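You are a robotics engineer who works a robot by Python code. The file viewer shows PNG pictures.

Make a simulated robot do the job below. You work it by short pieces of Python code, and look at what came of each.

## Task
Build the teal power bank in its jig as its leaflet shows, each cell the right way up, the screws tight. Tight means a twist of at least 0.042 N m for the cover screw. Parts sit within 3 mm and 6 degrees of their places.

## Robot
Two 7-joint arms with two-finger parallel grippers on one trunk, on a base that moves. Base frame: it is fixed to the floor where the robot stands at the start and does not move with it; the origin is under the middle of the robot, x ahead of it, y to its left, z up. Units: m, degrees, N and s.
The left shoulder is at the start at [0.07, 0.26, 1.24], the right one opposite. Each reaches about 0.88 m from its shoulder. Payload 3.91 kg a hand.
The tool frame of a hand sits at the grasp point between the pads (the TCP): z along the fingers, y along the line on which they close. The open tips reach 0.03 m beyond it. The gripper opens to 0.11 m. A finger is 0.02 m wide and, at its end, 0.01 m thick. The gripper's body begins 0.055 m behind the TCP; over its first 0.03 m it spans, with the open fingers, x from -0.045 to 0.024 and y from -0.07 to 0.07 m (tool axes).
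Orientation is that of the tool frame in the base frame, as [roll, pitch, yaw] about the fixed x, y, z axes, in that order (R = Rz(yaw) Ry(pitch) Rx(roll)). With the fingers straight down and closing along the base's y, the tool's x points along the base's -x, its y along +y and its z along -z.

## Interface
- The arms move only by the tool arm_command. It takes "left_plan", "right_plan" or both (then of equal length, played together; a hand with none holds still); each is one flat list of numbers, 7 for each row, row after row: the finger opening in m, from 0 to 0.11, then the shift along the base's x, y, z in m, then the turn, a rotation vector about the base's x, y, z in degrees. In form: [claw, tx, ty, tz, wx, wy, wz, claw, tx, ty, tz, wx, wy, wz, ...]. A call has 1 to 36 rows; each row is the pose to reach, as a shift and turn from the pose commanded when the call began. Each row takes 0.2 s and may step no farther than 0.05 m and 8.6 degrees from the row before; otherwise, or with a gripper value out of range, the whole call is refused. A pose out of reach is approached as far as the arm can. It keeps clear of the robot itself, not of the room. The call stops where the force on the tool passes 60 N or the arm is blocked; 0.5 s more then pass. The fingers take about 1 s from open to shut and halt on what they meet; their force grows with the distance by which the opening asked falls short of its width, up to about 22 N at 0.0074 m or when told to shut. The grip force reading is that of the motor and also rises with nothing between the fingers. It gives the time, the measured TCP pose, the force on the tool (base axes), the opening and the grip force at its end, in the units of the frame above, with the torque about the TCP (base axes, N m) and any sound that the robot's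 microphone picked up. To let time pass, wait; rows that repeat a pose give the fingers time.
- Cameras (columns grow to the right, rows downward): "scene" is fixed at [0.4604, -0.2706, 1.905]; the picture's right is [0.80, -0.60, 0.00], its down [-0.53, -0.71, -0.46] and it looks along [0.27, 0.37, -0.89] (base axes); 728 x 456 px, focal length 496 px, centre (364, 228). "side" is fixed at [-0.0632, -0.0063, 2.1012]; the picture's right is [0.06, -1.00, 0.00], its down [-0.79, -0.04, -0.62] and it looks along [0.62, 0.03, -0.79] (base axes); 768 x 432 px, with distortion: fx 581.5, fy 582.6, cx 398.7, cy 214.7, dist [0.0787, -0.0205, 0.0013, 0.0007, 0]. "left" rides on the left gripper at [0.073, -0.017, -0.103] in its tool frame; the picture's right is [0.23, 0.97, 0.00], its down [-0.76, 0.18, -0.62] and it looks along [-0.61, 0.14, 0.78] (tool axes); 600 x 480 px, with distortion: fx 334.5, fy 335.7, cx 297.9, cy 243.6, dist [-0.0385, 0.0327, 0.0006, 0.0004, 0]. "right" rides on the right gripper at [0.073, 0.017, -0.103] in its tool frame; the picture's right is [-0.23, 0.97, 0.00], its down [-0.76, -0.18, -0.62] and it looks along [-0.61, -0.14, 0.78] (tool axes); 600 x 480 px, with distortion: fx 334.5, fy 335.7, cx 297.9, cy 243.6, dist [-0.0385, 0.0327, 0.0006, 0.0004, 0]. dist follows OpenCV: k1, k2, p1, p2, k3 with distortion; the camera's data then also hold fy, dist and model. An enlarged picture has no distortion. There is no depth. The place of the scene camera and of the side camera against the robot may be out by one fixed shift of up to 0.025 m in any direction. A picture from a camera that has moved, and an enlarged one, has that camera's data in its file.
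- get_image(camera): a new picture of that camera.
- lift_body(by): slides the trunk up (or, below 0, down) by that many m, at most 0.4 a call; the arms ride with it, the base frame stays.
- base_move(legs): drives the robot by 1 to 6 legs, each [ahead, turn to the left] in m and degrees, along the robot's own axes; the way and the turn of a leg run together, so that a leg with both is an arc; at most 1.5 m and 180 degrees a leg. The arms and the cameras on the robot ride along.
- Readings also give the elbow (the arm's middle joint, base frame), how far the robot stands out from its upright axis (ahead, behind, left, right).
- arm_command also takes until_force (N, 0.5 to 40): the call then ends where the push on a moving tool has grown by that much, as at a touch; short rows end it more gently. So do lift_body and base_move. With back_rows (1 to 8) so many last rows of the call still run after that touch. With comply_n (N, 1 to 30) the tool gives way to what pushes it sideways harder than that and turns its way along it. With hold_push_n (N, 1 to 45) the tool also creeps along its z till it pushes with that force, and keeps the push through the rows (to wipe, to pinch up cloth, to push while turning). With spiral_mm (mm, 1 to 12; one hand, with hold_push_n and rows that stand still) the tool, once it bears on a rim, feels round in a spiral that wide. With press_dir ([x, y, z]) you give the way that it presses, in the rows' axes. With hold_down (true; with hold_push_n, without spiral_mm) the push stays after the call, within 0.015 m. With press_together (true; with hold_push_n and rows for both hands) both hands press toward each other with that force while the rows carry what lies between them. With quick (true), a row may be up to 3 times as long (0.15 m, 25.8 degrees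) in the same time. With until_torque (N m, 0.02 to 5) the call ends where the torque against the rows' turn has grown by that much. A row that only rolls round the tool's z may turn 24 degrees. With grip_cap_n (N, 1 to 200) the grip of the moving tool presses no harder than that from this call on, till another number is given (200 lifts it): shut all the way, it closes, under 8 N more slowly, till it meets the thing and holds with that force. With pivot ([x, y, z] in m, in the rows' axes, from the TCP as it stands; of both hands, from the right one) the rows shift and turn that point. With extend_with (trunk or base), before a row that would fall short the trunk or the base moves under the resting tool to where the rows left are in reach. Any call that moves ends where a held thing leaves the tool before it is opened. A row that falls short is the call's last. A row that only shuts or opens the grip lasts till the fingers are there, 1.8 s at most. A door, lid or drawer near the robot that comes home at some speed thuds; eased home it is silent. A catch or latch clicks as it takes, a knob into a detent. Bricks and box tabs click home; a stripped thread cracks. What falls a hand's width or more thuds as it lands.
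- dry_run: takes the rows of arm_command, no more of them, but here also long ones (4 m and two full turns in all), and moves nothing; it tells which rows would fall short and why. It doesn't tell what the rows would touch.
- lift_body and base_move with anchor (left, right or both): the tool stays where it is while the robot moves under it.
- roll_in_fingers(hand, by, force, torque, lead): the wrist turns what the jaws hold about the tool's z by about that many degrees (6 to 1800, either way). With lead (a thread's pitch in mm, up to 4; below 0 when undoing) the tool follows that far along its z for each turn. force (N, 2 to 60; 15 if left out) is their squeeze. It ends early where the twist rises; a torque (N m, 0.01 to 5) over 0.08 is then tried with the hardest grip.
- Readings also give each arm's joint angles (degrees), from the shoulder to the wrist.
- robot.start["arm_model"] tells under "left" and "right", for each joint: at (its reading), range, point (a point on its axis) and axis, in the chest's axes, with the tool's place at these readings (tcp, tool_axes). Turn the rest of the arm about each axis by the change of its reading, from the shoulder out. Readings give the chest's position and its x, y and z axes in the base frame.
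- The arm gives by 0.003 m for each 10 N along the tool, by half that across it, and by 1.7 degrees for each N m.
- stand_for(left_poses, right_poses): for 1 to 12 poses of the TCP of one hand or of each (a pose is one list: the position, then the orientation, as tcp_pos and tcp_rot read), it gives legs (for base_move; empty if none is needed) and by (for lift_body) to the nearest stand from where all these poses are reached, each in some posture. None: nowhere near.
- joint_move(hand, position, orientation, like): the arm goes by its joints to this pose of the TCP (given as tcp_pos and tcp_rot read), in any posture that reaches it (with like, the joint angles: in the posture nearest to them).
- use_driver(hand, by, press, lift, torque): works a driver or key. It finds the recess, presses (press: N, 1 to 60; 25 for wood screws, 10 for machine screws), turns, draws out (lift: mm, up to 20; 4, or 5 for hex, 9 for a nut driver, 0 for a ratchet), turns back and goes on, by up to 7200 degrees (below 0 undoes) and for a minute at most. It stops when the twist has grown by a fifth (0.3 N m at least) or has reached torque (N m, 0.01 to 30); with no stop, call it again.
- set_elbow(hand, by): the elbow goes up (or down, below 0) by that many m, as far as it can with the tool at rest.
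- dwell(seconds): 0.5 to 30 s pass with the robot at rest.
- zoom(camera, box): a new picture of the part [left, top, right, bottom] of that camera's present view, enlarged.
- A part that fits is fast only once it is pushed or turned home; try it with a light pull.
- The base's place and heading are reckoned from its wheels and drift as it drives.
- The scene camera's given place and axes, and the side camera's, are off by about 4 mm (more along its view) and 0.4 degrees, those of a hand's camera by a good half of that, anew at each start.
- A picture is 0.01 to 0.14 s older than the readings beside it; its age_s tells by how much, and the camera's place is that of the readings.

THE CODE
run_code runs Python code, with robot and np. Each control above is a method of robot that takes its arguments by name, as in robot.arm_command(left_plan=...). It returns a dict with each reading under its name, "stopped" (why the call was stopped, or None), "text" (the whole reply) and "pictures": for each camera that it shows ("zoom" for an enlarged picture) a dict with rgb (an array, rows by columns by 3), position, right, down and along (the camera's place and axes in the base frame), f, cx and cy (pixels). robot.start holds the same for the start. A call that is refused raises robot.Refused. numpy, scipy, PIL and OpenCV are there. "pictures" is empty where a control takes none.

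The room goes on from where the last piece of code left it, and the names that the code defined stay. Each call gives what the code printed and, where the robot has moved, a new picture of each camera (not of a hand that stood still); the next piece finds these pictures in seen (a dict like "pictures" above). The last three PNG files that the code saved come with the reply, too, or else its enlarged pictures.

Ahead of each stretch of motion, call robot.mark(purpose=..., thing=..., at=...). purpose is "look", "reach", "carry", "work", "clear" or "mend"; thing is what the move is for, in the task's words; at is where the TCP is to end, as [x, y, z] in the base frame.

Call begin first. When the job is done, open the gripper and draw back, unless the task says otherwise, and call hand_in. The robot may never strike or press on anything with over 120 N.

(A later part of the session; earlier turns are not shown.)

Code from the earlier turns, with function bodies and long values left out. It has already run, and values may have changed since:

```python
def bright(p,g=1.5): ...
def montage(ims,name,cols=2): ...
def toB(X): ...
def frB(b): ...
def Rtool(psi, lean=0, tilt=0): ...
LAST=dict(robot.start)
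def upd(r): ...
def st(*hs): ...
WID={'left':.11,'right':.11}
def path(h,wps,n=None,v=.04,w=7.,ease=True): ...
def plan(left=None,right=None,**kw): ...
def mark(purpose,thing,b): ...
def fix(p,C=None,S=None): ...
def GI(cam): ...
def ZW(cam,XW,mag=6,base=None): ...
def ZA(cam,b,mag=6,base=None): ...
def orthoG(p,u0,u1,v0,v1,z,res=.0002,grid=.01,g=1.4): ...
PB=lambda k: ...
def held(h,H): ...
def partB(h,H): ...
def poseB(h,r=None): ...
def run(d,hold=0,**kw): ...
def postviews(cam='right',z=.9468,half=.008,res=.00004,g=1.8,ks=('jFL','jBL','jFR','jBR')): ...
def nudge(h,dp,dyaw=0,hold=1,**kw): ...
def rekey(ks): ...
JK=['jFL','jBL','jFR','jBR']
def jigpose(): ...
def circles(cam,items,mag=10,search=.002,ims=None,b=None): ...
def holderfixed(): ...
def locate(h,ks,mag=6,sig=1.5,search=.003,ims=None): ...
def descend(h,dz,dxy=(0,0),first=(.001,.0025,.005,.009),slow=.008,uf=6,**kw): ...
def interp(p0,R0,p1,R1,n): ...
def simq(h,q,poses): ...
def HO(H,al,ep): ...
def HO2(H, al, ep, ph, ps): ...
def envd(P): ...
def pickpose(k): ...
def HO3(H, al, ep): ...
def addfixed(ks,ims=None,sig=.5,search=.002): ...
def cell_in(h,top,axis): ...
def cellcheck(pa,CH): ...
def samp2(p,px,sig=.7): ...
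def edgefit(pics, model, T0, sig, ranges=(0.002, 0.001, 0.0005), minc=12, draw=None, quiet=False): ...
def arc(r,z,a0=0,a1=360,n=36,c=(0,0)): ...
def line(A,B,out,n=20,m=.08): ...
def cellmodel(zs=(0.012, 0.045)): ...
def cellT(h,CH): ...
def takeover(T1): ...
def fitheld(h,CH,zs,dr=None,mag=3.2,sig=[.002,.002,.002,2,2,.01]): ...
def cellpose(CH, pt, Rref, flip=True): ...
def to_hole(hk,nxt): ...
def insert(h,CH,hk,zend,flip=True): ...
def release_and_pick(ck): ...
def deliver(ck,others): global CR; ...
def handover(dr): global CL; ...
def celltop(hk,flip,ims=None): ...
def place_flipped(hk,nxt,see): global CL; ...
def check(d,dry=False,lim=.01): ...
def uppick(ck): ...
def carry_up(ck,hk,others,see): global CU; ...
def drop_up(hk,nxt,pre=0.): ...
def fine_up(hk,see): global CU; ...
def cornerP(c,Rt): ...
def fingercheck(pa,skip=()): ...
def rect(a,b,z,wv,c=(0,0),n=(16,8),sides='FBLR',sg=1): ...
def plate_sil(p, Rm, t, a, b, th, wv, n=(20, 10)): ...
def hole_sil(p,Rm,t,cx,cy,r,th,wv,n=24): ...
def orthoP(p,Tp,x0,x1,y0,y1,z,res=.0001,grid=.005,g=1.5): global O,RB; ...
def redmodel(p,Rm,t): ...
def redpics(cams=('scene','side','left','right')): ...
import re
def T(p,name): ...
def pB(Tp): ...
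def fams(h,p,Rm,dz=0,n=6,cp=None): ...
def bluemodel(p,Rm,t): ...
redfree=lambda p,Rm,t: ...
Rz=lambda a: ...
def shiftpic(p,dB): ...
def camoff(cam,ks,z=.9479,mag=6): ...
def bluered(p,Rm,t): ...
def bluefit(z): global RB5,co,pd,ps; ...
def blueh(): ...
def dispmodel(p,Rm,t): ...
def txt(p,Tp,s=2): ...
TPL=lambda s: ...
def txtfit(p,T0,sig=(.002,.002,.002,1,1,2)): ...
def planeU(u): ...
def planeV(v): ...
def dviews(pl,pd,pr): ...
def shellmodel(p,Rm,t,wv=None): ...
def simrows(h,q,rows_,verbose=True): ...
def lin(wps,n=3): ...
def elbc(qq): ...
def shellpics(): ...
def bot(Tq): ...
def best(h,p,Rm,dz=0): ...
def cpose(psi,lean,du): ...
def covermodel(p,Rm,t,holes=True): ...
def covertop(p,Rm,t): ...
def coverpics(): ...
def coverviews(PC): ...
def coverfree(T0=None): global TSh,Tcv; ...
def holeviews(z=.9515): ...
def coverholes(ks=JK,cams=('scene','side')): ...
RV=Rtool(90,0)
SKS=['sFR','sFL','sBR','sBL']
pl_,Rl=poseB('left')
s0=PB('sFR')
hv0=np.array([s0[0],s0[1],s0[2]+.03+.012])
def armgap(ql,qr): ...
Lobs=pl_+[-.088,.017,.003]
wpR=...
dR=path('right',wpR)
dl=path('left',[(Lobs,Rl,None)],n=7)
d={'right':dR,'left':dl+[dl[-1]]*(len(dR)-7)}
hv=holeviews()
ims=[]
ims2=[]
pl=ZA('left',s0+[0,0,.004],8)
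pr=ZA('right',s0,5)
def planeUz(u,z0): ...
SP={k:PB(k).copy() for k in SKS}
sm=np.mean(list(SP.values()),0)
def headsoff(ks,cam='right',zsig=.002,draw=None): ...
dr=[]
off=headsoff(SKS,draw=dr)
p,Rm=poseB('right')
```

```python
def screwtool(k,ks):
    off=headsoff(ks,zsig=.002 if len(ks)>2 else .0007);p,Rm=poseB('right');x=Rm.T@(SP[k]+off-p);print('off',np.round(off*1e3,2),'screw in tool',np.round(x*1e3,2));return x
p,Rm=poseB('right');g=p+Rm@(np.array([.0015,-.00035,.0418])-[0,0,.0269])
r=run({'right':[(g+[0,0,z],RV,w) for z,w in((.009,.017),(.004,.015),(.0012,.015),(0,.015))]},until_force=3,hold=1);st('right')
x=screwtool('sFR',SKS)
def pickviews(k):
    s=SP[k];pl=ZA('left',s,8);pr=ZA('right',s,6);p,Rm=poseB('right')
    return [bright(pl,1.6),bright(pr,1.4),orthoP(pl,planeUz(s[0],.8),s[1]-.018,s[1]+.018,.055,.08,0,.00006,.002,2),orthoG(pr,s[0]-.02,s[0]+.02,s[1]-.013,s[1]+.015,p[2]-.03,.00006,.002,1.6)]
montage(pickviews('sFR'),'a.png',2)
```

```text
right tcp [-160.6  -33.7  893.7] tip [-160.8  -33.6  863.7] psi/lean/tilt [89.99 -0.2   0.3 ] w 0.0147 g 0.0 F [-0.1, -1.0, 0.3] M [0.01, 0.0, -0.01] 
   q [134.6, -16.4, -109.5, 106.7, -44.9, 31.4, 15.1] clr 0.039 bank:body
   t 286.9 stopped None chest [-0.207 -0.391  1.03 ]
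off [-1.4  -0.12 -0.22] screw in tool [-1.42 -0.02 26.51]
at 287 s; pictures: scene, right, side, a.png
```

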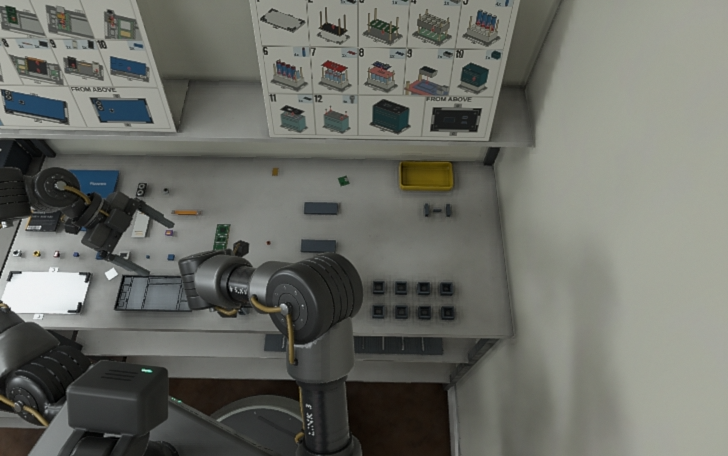

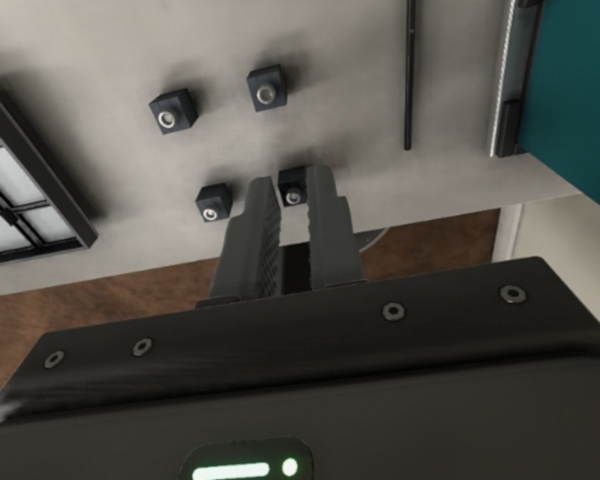

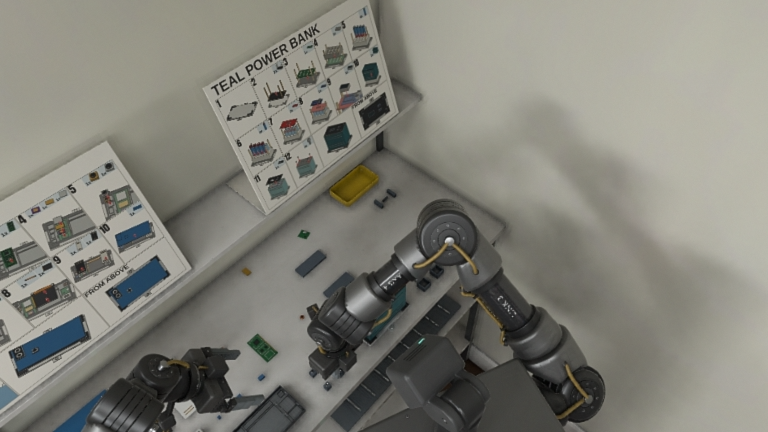

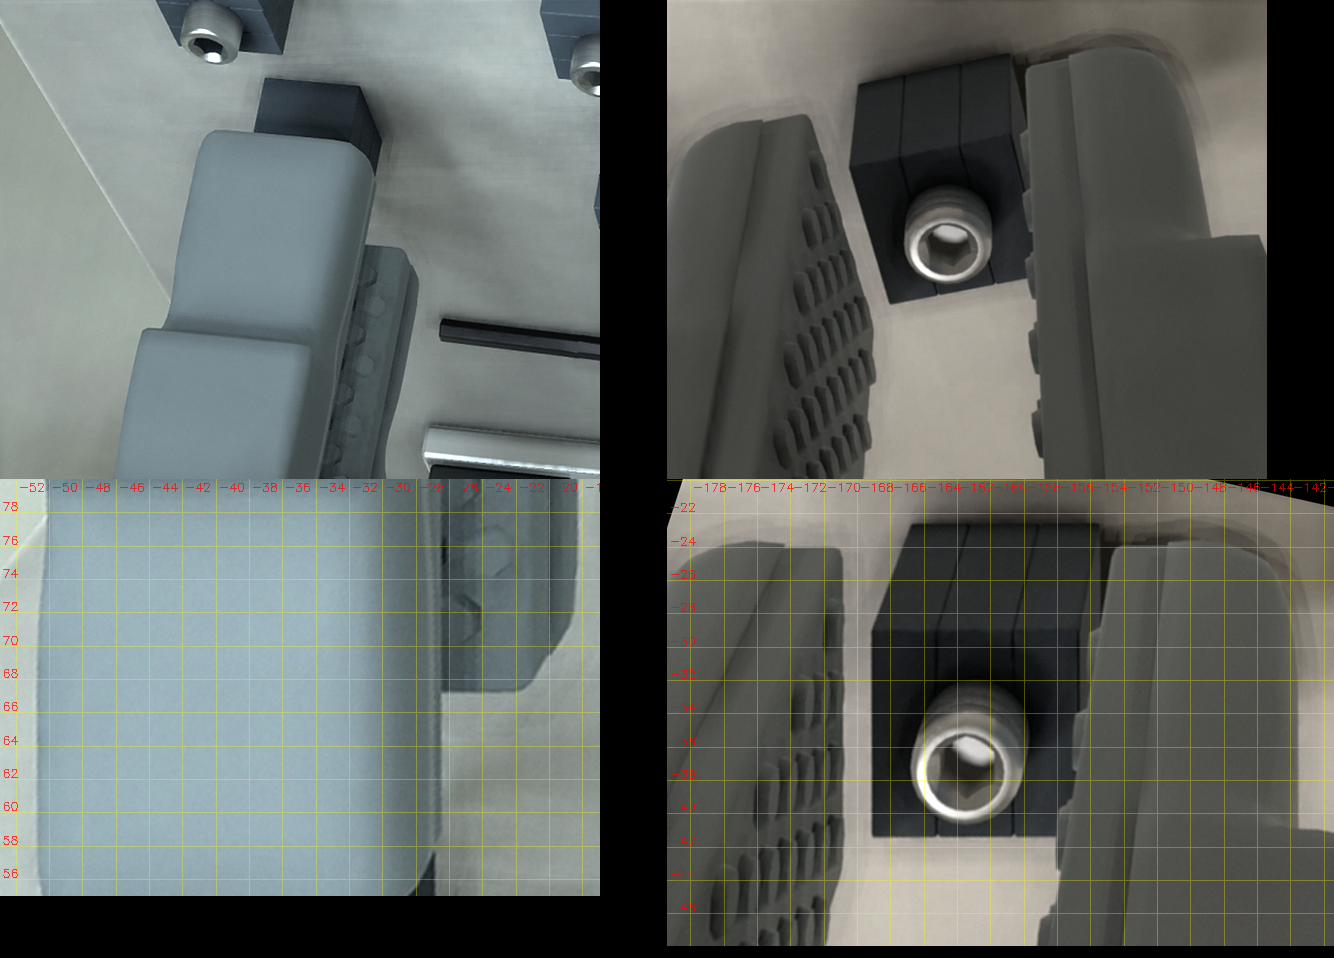

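```python
r=nudge('right',[0,-1.5,.3]);st('right')
x=screwtool('sFR',SKS)
```

```text
right tcp [-159.8  -34.8  894. ] tip [-159.9  -34.7  864. ] psi/lean/tilt [89.98 -0.2   0.2 ] w 0.0147 g 0.0 F [0.3, -0.1, -1.3] M [-0.01, 0.01, -0.04] 
   q [134.8, -16.4, -109.3, 106.9, -45.0, 31.4, 15.3] clr 0.040 bank:body
   t 287.4 stopped None chest [-0.207 -0.391  1.03 ]
off [ 0.71  0.44 -0.49] screw in tool [ 0.16  1.22 27.06]
at 287 s; pictures: scene, side, 1588_zoom.png, 1589_zoom.png, 1590_zoom.png
```

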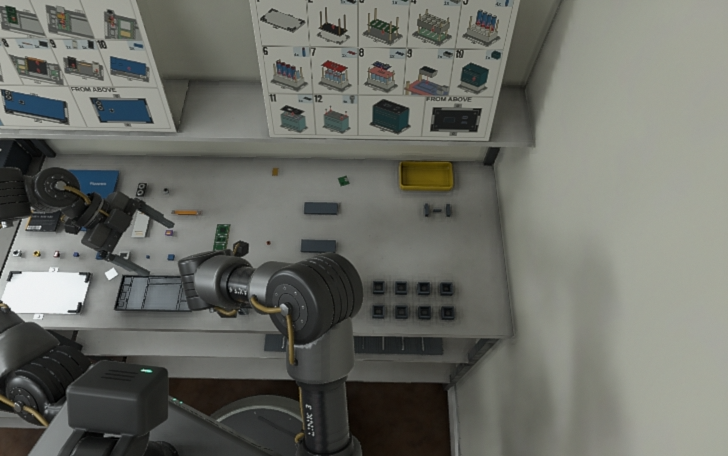

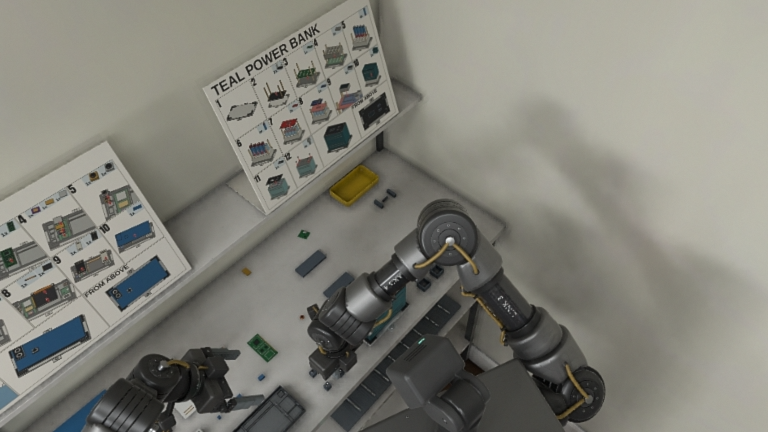

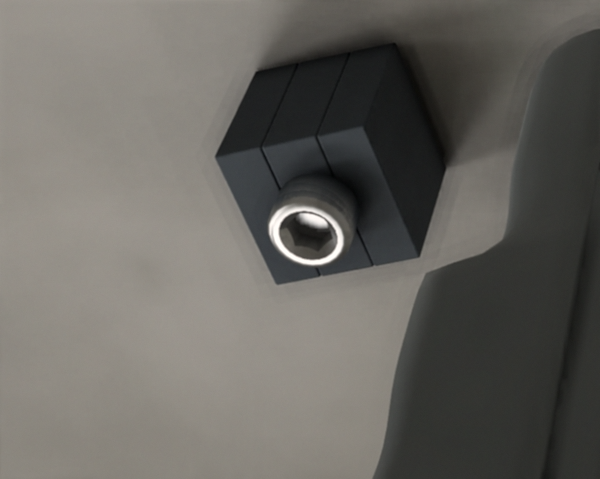

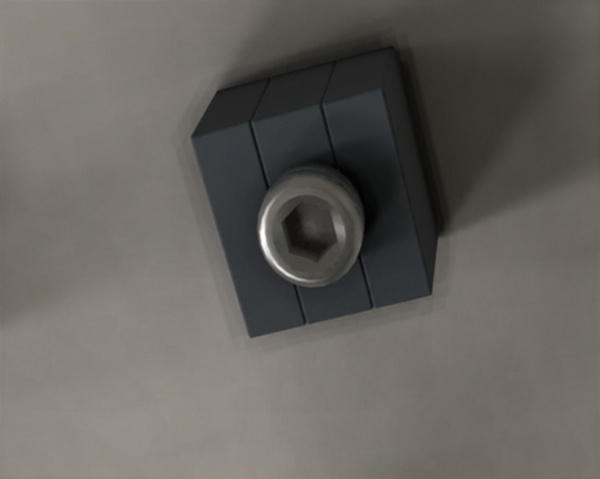

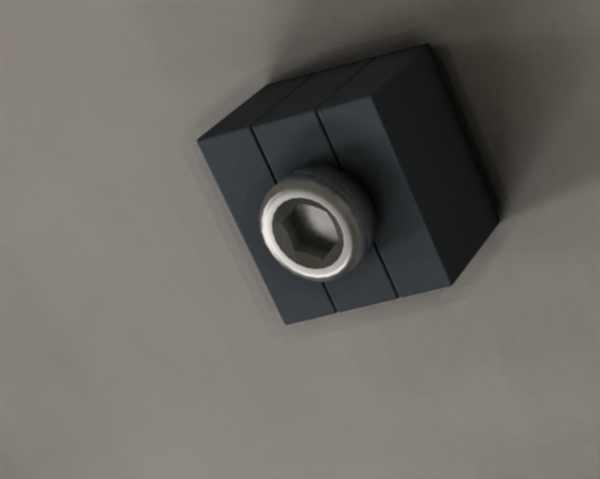

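```python
def screwtool(k,ks):
    off=headsoff(ks,zsig=.002 if len(ks)>2 else .0007);t,Rm=GI('right')['toolc'];x=Rm.T@(frB(SP[k]+off)-t);print('off',np.round(off*1e3,2),'screw in tool',np.round(x*1e3,2));return x
x=screwtool('sFR',SKS)
def orthoT(p,x0,x1,y0,y1,z,res=.00005,grid=.002,g=1.6):
    # tool-frame view: picture right = tool y, up = tool x
    t,Rm=fix(p)['toolc'];return orthoP(p,(Rm@np.array([[0,1,0],[1,0,0],[0,0,-1.]]),t),y0,y1,x0,x1,-z,res,grid,g)
pr=ZA('right',SP['sFR'],6)
montage([orthoT(pr,-.012,.014,-.016,.016,z) for z in(.027,.030)],'a.png',2)
```

```text
off [ 0.71  0.44 -0.48] screw in tool [-0.48  0.12 27.03]
at 287 s; pictures: a.png
```

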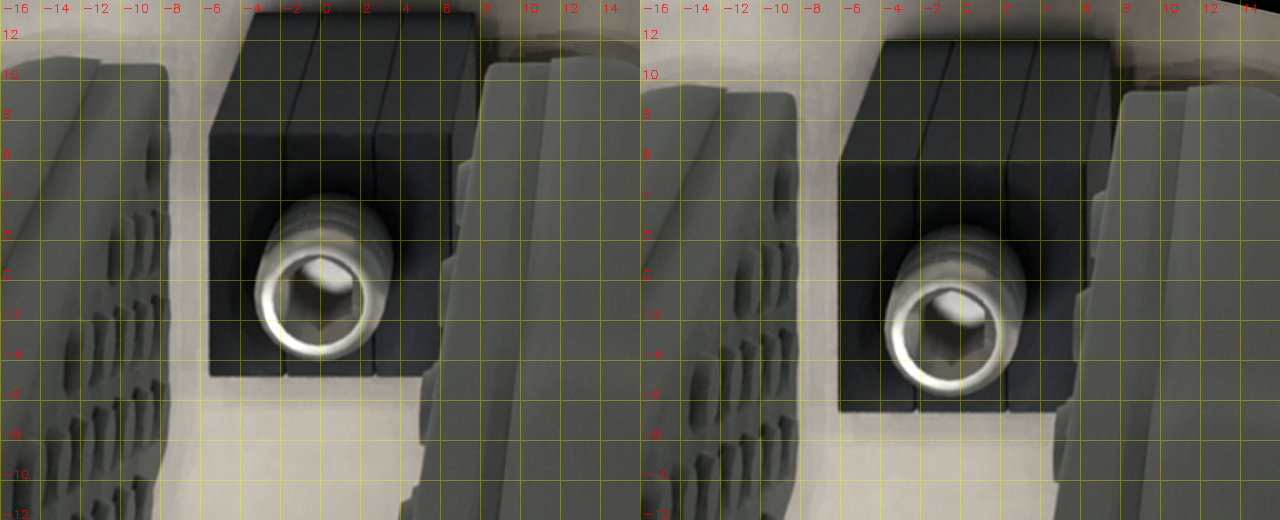

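```python
p,Rm=poseB('right')
r=run({'right':[(p,Rm,.011),(p,Rm,0.)]},hold=2);st('right')
pr=ZA('right',SP['sFR'],6);im0=orthoT(pr,-.012,.014,-.016,.016,.027)
assert .004<LAST['right_width']<.009
HP={k:np.r_[PB(k)[:2],.9515] for k in JK}
tgt=HP['jFL']+[.00015,-.0002,0]
hovS=tgt+[0,.0004,.027+.004+.008+.005]
mark('carry','cover screw',tgt+[0,0,.034])
d=plan(right=[(p+[0,0,.012],Rm,0.,.006),(p+[.005,.002,.085],RV,0.,.035),(np.array([hovS[0]-.045,hovS[1]-.004,1.015]),RV,0.,.035),(hovS+[0,0,.014],RV,0.,.025),(hovS,RV,0.,.008)])
print([np.round(x[0]*1e3).tolist() for x in d['right']]);check(d,dry=False,lim=.015)
r=run(d,hold=1);st('right')
pl=ZA('left',tgt+[0,0,.008],12);pr=ZA('right',tgt+[0,0,.008],6)
montage([im0,orthoT(pr,-.012,.014,-.016,.016,.027),bright(pl,1.8),bright(pr,1.6)],'a.png',2)
```

```text
right tcp [-159.5  -34.9  894.4] tip [-159.6  -34.8  864.4] psi/lean/tilt [89.88 -0.2   0.2 ] w 0.005 g 22.1 F [0.0, 0.4, 1.5] M [0.03, 0.01, 0.01] 
   q [134.8, -16.4, -109.3, 106.7, -45.0, 31.6, 15.2] clr 0.040 bank:body
   t 288.6 stopped None chest [-0.207 -0.391  1.03 ]
[[-160.0, -35.0, 897.0], [-160.0, -35.0, 903.0], [-159.0, -34.0, 917.0], [-157.0, -34.0, 949.0], [-154.0, -33.0, 980.0], [-127.0, -30.0, 996.0], [-101.0, -27.0, 1013.0], [-78.0, -25.0, 1013.0], [-56.0, -23.0, 1010.0], [-52.0, -22.0, 1003.0], [-52.0, -22.0, 998.0], [-52.0, -22.0, 996.0]]
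sim right 12 rows, worst (0.04, 'bank:body', 0) end q [ 144.   -1. -113.  108.  -48.   44.    0.] unreached []
arms (0.143, 'body', 'body', 4)
right tcp [-53.2 -22.9 994.9] tip [-53.1 -22.8 964.9] psi/lean/tilt [89.98 -0.2  -0.2 ] w 0.005 g 21.3 F [0.5, 0.2, -0.1] M [0.04, 0.02, -0.02] 
   q [144.1, -0.7, -113.0, 107.8, -48.8, 44.1, 0.4] clr 0.095 bank:body
   t 291.3 stopped None chest [-0.207 -0.391  1.03 ]
at 291 s; pictures: scene, right, side, a.png
```

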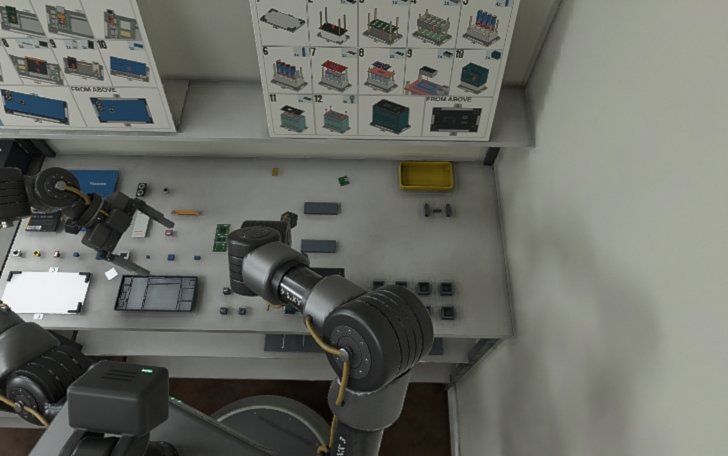

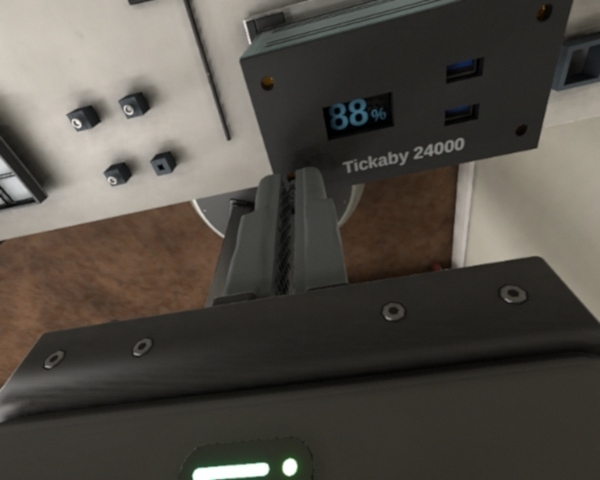

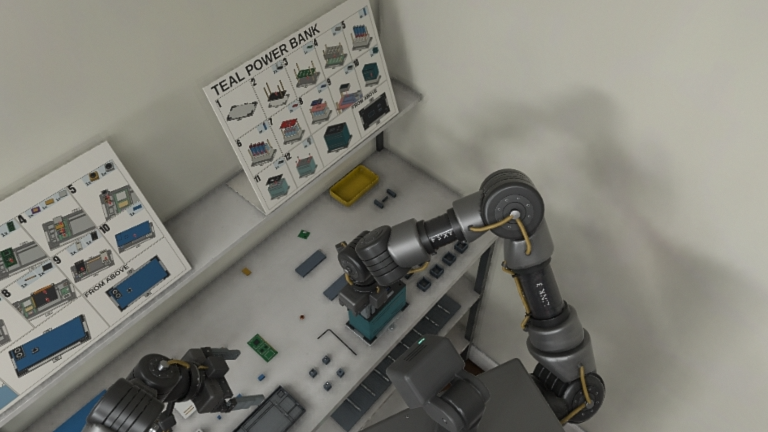

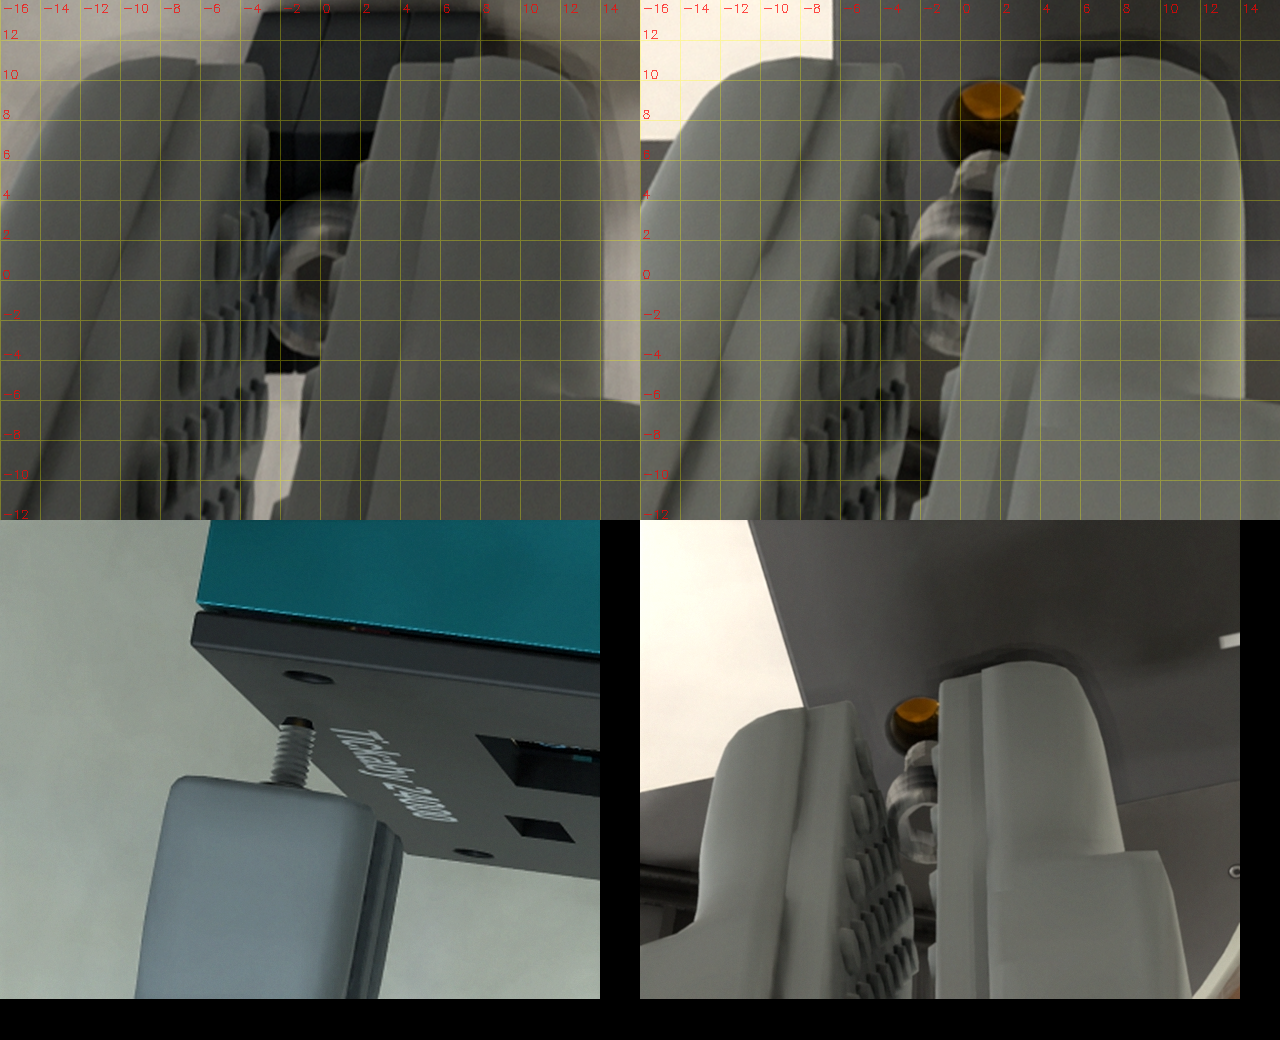

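```python
HL={'jFL':(-.053,-.022),'jBL':(-.053,.022),'jFR':(.053,-.022),'jBR':(.053,.022)}
TcvK=(RB@Rz(.27),frB(np.array([.00088,-.00056,.9515])))
done=[]
def covfeat(p,Rm,t):
    o=[(*arc(.0027,0,n=28,c=HL[k]),None) for k in JK if k not in done]
    o+=rect(.015,.0074,0,None,c=(-.018,0),n=(10,6))
    for y in(-.009,.009): o+=rect(.0072,.0035,0,None,c=(.026,y),n=(6,4))
    return o+covermodel(p,Rm,t)
def holetool(k,draw=None):
    Q=GI('right');pts=[(-.045,-.015),(-.045,.02),(0,0),(.045,-.015),(.045,.02)]
    ps_=[x for x in(ZW('right',TcvK[1]+TcvK[0]@[a,b_,0],3.2,Q) for a,b_ in pts) if x is not None]
    Tq=edgefit(ps_,covfeat,TcvK,[.002,.002,.002,.15,.15,.4],ranges=(.0016,.0008,.0004),minc=7,draw=draw,quiet=True)
    t,Rm=Q['toolc'];x=Rm.T@(Tq[1]+Tq[0]@[*HL[k],0]-t);print('cover',pB(Tq),'hole in tool',np.round(x*1e3,2));return x
def sideview(k,h=.012):
    c=HP[k];pl=ZA('left',c+[0,0,.006],12);v0=round(c[1]*500)/500
    return orthoP(pl,planeUz(c[0],.9),v0-h,v0+h,.048,.07,0,.00004,.002,2.2)
dr=[];x=holetool('jFL',dr)
pr=ZA('right',tgt+[0,0,.006],6)
montage([sideview('jFL'),orthoT(pr,-.008,.008,-.008,.008,x[2],.00003,.001,2),orthoT(pr,-.008,.008,-.008,.008,.039,.00003,.001,2)],'a.png',3);montage(dr,'b.png',3)
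```

```text
cover [  1.35  -1.38 951.46] rpy [0.2  0.07 0.22] hole in tool [-0.57  1.83 43.25]
at 291 s; pictures: a.png, b.png
```

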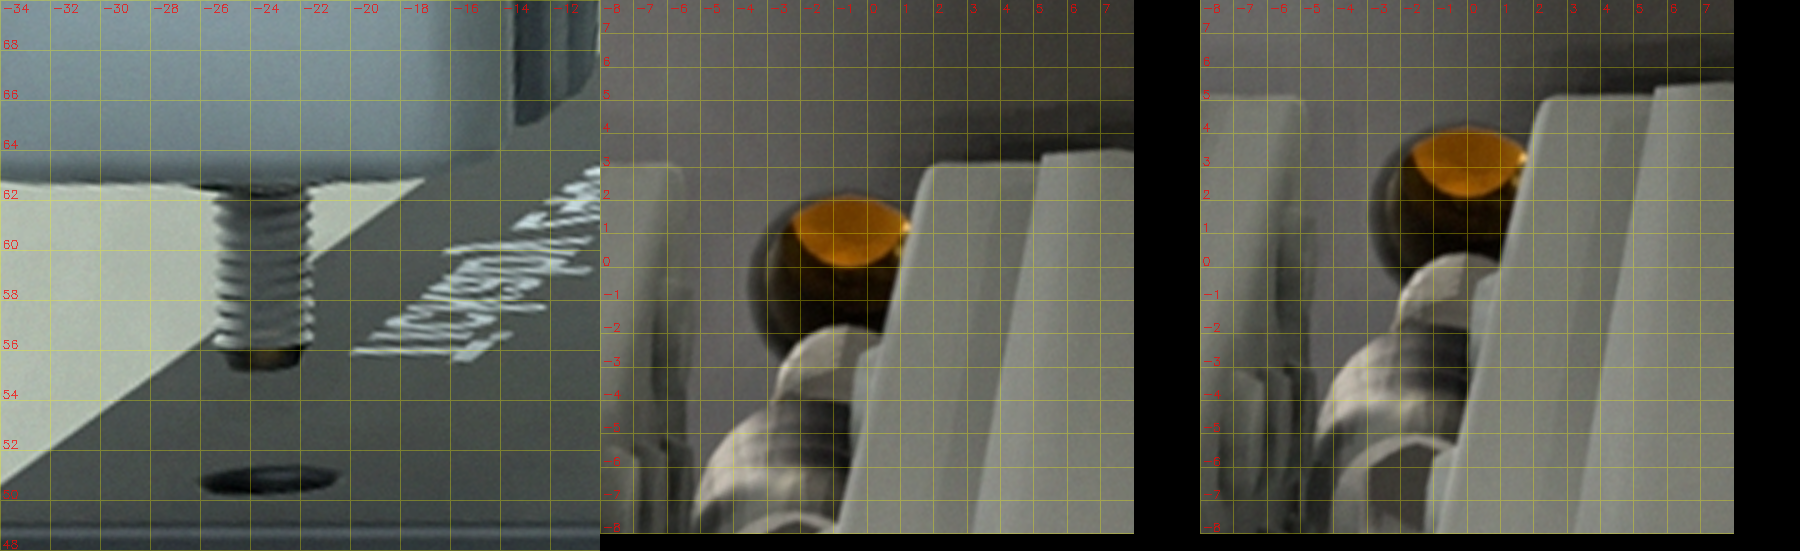

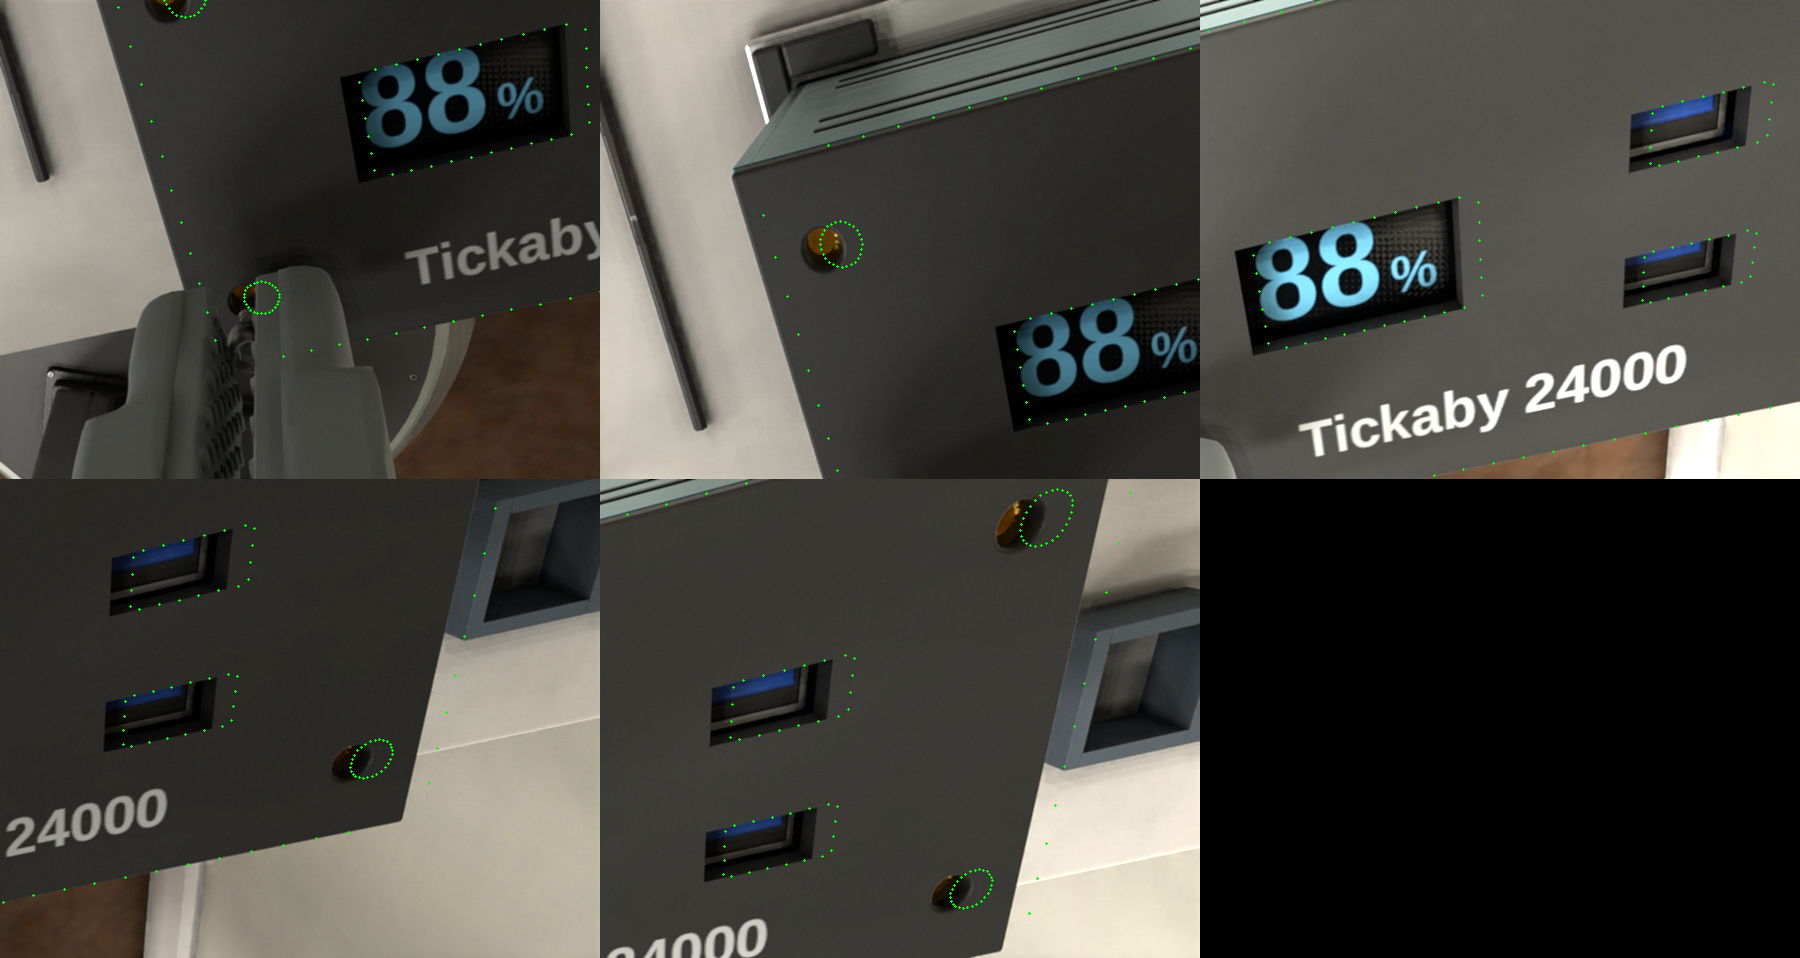

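```python
def holetool(k,draw=None):
    Q=GI('right');pts=[(-.045,-.015),(-.045,.02),(0,0),(.045,-.015),(.045,.02)]
    ps_=[x for x in(ZW('right',TcvK[1]+TcvK[0]@[a,b_,0],3.2,Q) for a,b_ in pts) if x is not None]
    T1=edgefit(ps_,lambda p,Rm,t:plate_sil(p,Rm,t,.06175,.03275,0.,[.6,.6,.6],n=(24,16)),TcvK,[.003,.003,.001,.1,.1,.3],ranges=(.004,.002),minc=20,quiet=True)
    Tq=edgefit(ps_,covfeat,T1,[.002,.002,.002,.15,.15,.4],ranges=(.0012,.0007,.0004),minc=7,draw=draw,quiet=True)
    t,Rm=Q['toolc'];x=Rm.T@(Tq[1]+Tq[0]@[*HL[k],0]-t);print('cover',pB(Tq),'hole in tool',np.round(x*1e3,2));return x
x=holetool('jFL')
r=descend('right',.0105,(-.7,.45),first=(.001,.003,.0045,.006,.0075,.0085,.0095),uf=3);st('right')
x=holetool('jFL')
pr=ZA('right',tgt+[0,0,.004],6)
montage([sideview('jFL'),orthoT(pr,-.008,.008,-.008,.008,x[2],.00003,.001,2),orthoT(pr,-.008,.008,-.008,.008,.027,.00003,.001,2)],'a.png',3)
```

```text
cover [ -1.18  -1.5  951.26] rpy [0.11 0.15 0.29] hole in tool [-0.76 -0.67 43.34]
STOPPED: stopped in row 8 (right hand): the force on the tool changed by as much as was asked; the commanded pose now l
right tcp [-53.8 -22.3 985.9] tip [-53.7 -22.2 955.9] psi/lean/tilt [89.98 -0.2  -0.2 ] w 0.005 g 22.2 F [0.8, -1.5, 1.5] M [0.0, 0.04, -0.02] 
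   q [143.1, -1.1, -113.1, 108.2, -48.6, 42.7, 0.9] clr 0.086 bank:body
   t 293.6 stopped stopped in row 8 (right hand): the force on the tool changed by as much as was asked; the commanded pose now lies on the row's line, as far along as the tool got chest [-0.207 -0.391  1.03 ]
cover [ -0.31  -1.4  951.35] rpy [0.08 0.15 0.25] hole in tool [-1.67  0.59 34.43]
at 294 s; pictures: scene, right, side, a.png
```

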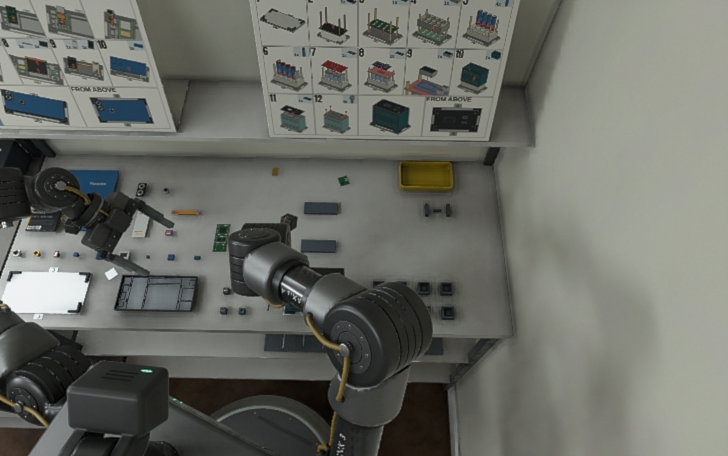

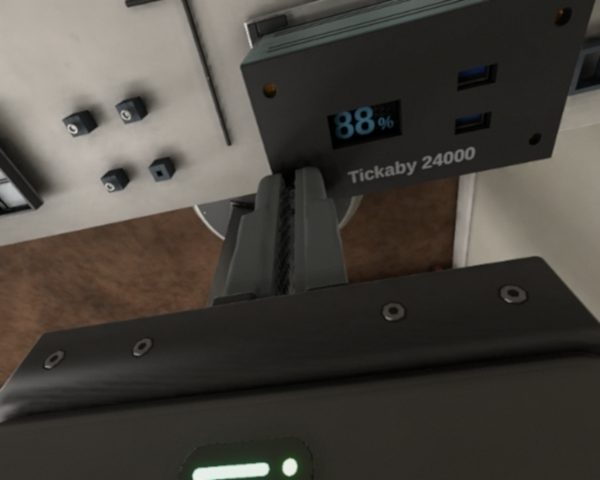

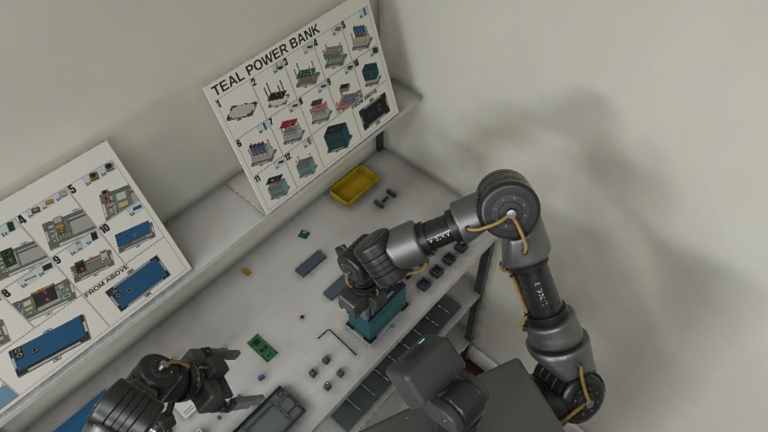

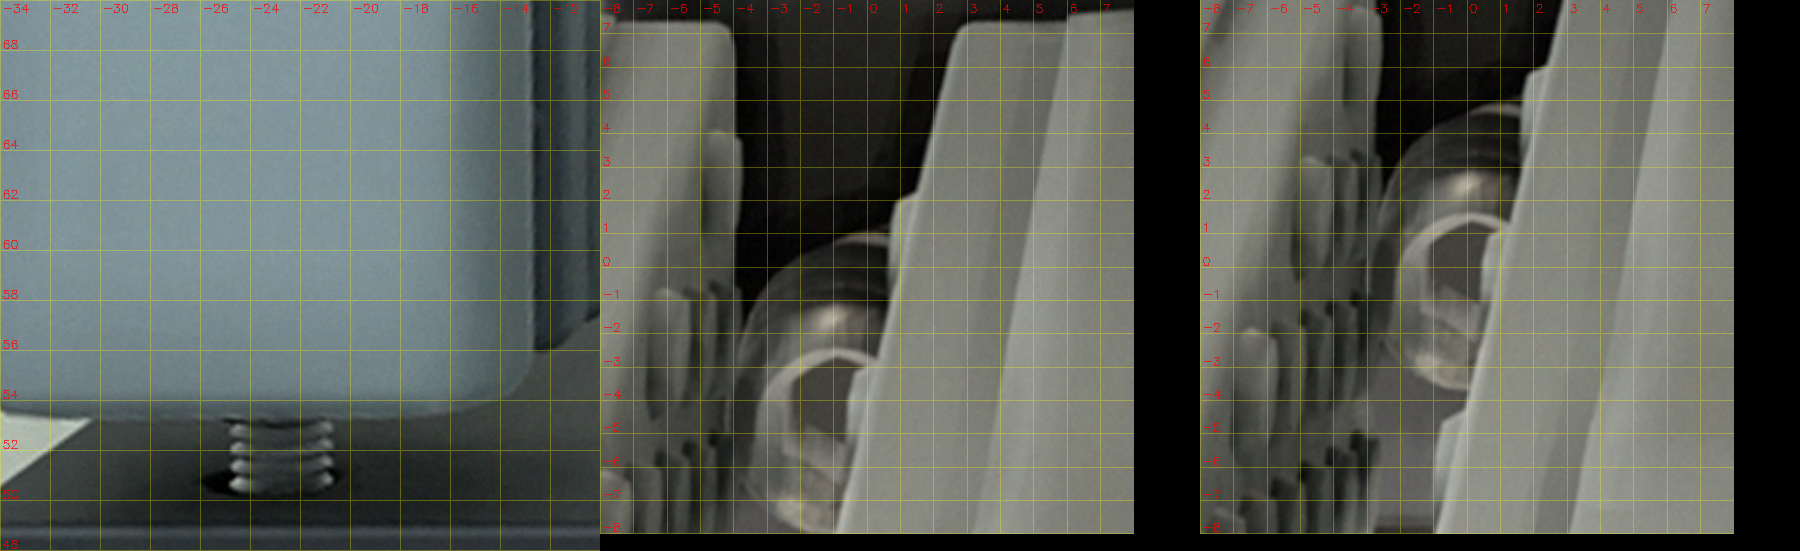

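```python
mark('work','cover screw',poseB('right')[0]-[0,0,.0035])
r=nudge('right',[.2,-.8,-.5],hold=0);st('right')
x=holetool('jFL')
def roll(by,**kw):
    r=upd(robot.roll_in_fingers(hand='right',by=by,**kw));WID['right']=LAST['right_width']
    print([l for l in r['text'].split('\n') if not re.match(r'(left|right)_|chest|stands|robot x|trunk',l)]);st('right');return r
r=roll(360,force=15,torque=.06,lead=.7)
x=holetool('jFL')
pr=ZA('right',tgt+[0,0,.004],6)
montage([sideview('jFL'),orthoT(pr,-.008,.008,-.008,.008,.027,.00003,.001,2),bright(ZA('left',tgt+[0,0,.006],12),1.8)],'a.png',3)
```

```text
right tcp [-53.8 -22.7 985.6] tip [-53.7 -22.6 955.6] psi/lean/tilt [89.98 -0.3  -0.2 ] w 0.005 g 22.0 F [1.2, 0.8, 3.1] M [0.01, 0.03, -0.02] 
   q [143.1, -1.0, -113.0, 108.4, -48.6, 42.5, 1.0] clr 0.086 bank:body
   t 294.0 stopped None chest [-0.207 -0.391  1.03 ]
cover [ -0.33  -1.47 951.4 ] rpy [0.1  0.16 0.25] hole in tool [-1.66  0.59 34.39]
['time: 318.3', 'fingers rolled: 360.0', 'strokes: 4']
right tcp [-54.1 -21.1 985.8] tip [-54.2 -21.1 955.8] psi/lean/tilt [89.78  0.    0.3 ] w 0.0121 g 0.0 F [0.0, -0.3, 0.4] M [0.0, 0.0, 0.0] 
   q [130.1, 1.6, -95.5, 106.1, -72.8, 37.1, -5.1] clr 0.085 bank:body
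   t 318.3 stopped None chest [-0.207 -0.391  1.03 ]
cover [ -0.42   0.06 952.07] rpy [0.12 0.16 0.06] hole in tool [-0.97  0.85 33.62]
at 318 s; pictures: scene, right, side, a.png
```

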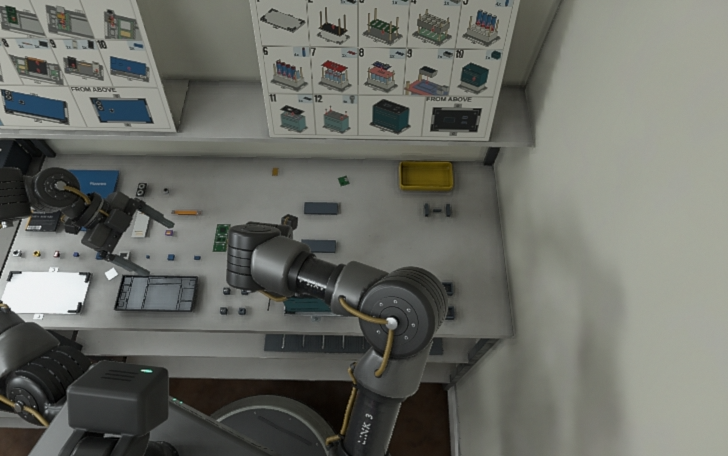

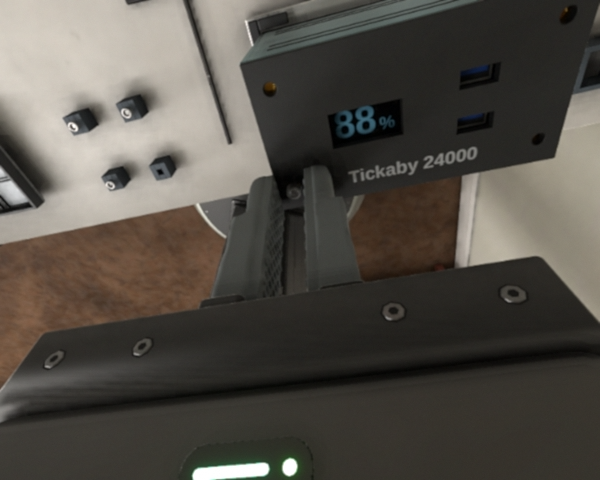

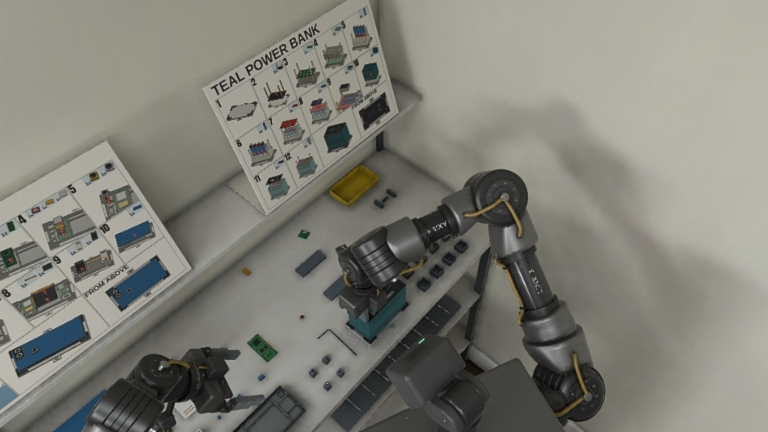

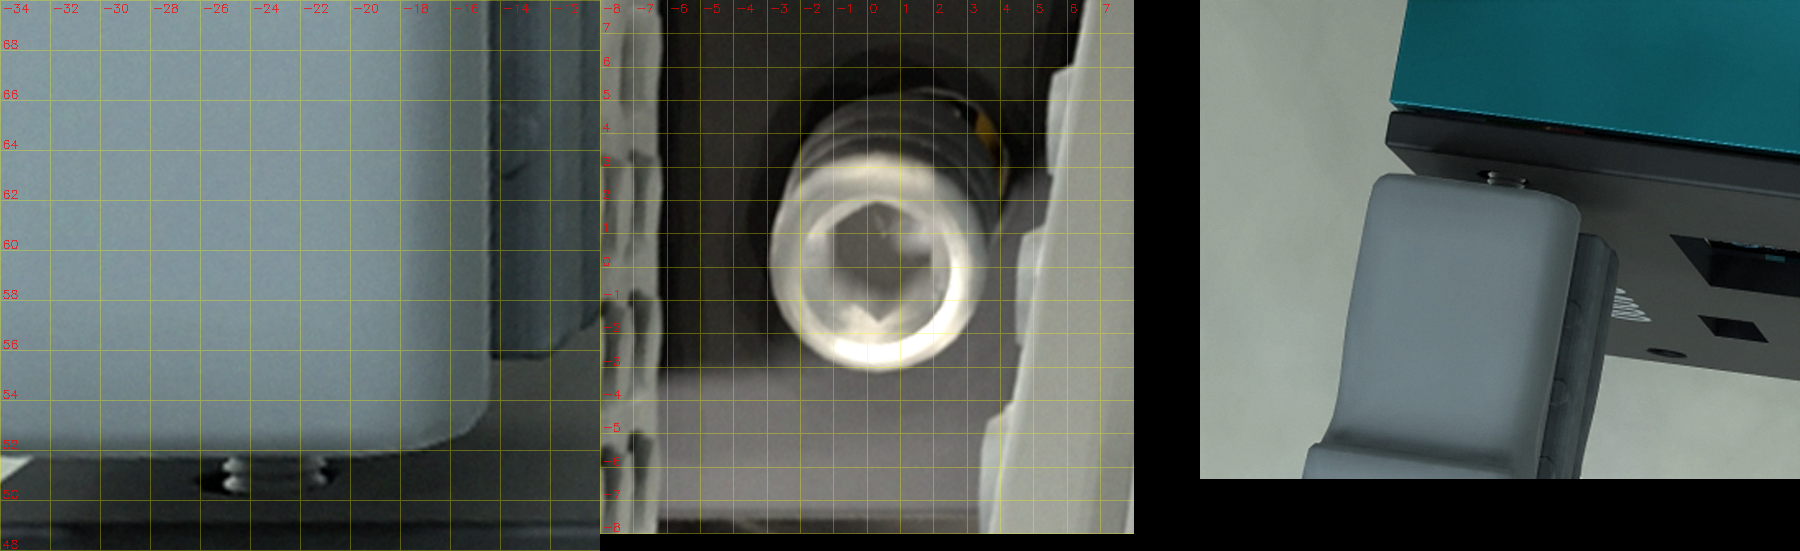

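```python
print(r['text'])
c=HP['jFL']
montage([bright(ZA('side',c+[0,0,.003],24),2),bright(ZA('scene',c+[0,0,.003],24),2),bright(ZA('right',c+[0,0,.003],10),2),bright(ZA('left',c+[0,0,.002],25),2.4)],'a.png',2)
```

```text
time: 318.3
left_tcp_pos: [0.3803, 0.3363, 0.998]
left_tcp_rot: [179.9, 40.2, 127.1]
left_ft_force: [0.7, 0.5, 0.1]
left_mean force: [0.15, -0.06, 0.16]
left_moment: [-0.02, -0.03, 0.0]
left_width: 0.0994
left_grip_force: 0.1
left_joint angles: [136.5, 76.7, -102.6, 133.7, -60.4, 41.2, 88.6]
left_elbow: [0.0424, 0.5241, 1.1107]
right_tcp_pos: [0.55, 0.1027, 0.9858]
right_tcp_rot: [-179.7, 0.0, 51.8]
right_ft_force: [0.0, -0.3, 0.4]
right_mean force: [0.0, -0.34, 0.28]
right_moment: [0.0, 0.0, 0.0]
right_width: 0.0121
right_grip_force: 0.0
right_joint angles: [130.1, 1.6, -95.5, 106.1, -72.8, 37.1, -5.1]
right_elbow: [0.6364, -0.134, 1.2732]
trunk travel left (down, up): [-0.54, 0.4]
robot x, y, heading: [0.1996, -0.0956, 28.2]
stands out: [0.497, 0.284, 0.693, 0.323]
chest position: [0.202, -0.0949, 1.0297]
chest axes: [[0.8794, 0.476, -0.0001], [-0.476, 0.8794, -0.0002], [0.0, 0.0002, 1.0]]
fingers rolled: 360.0
strokes: 4
at 318 s; pictures: a.png
```

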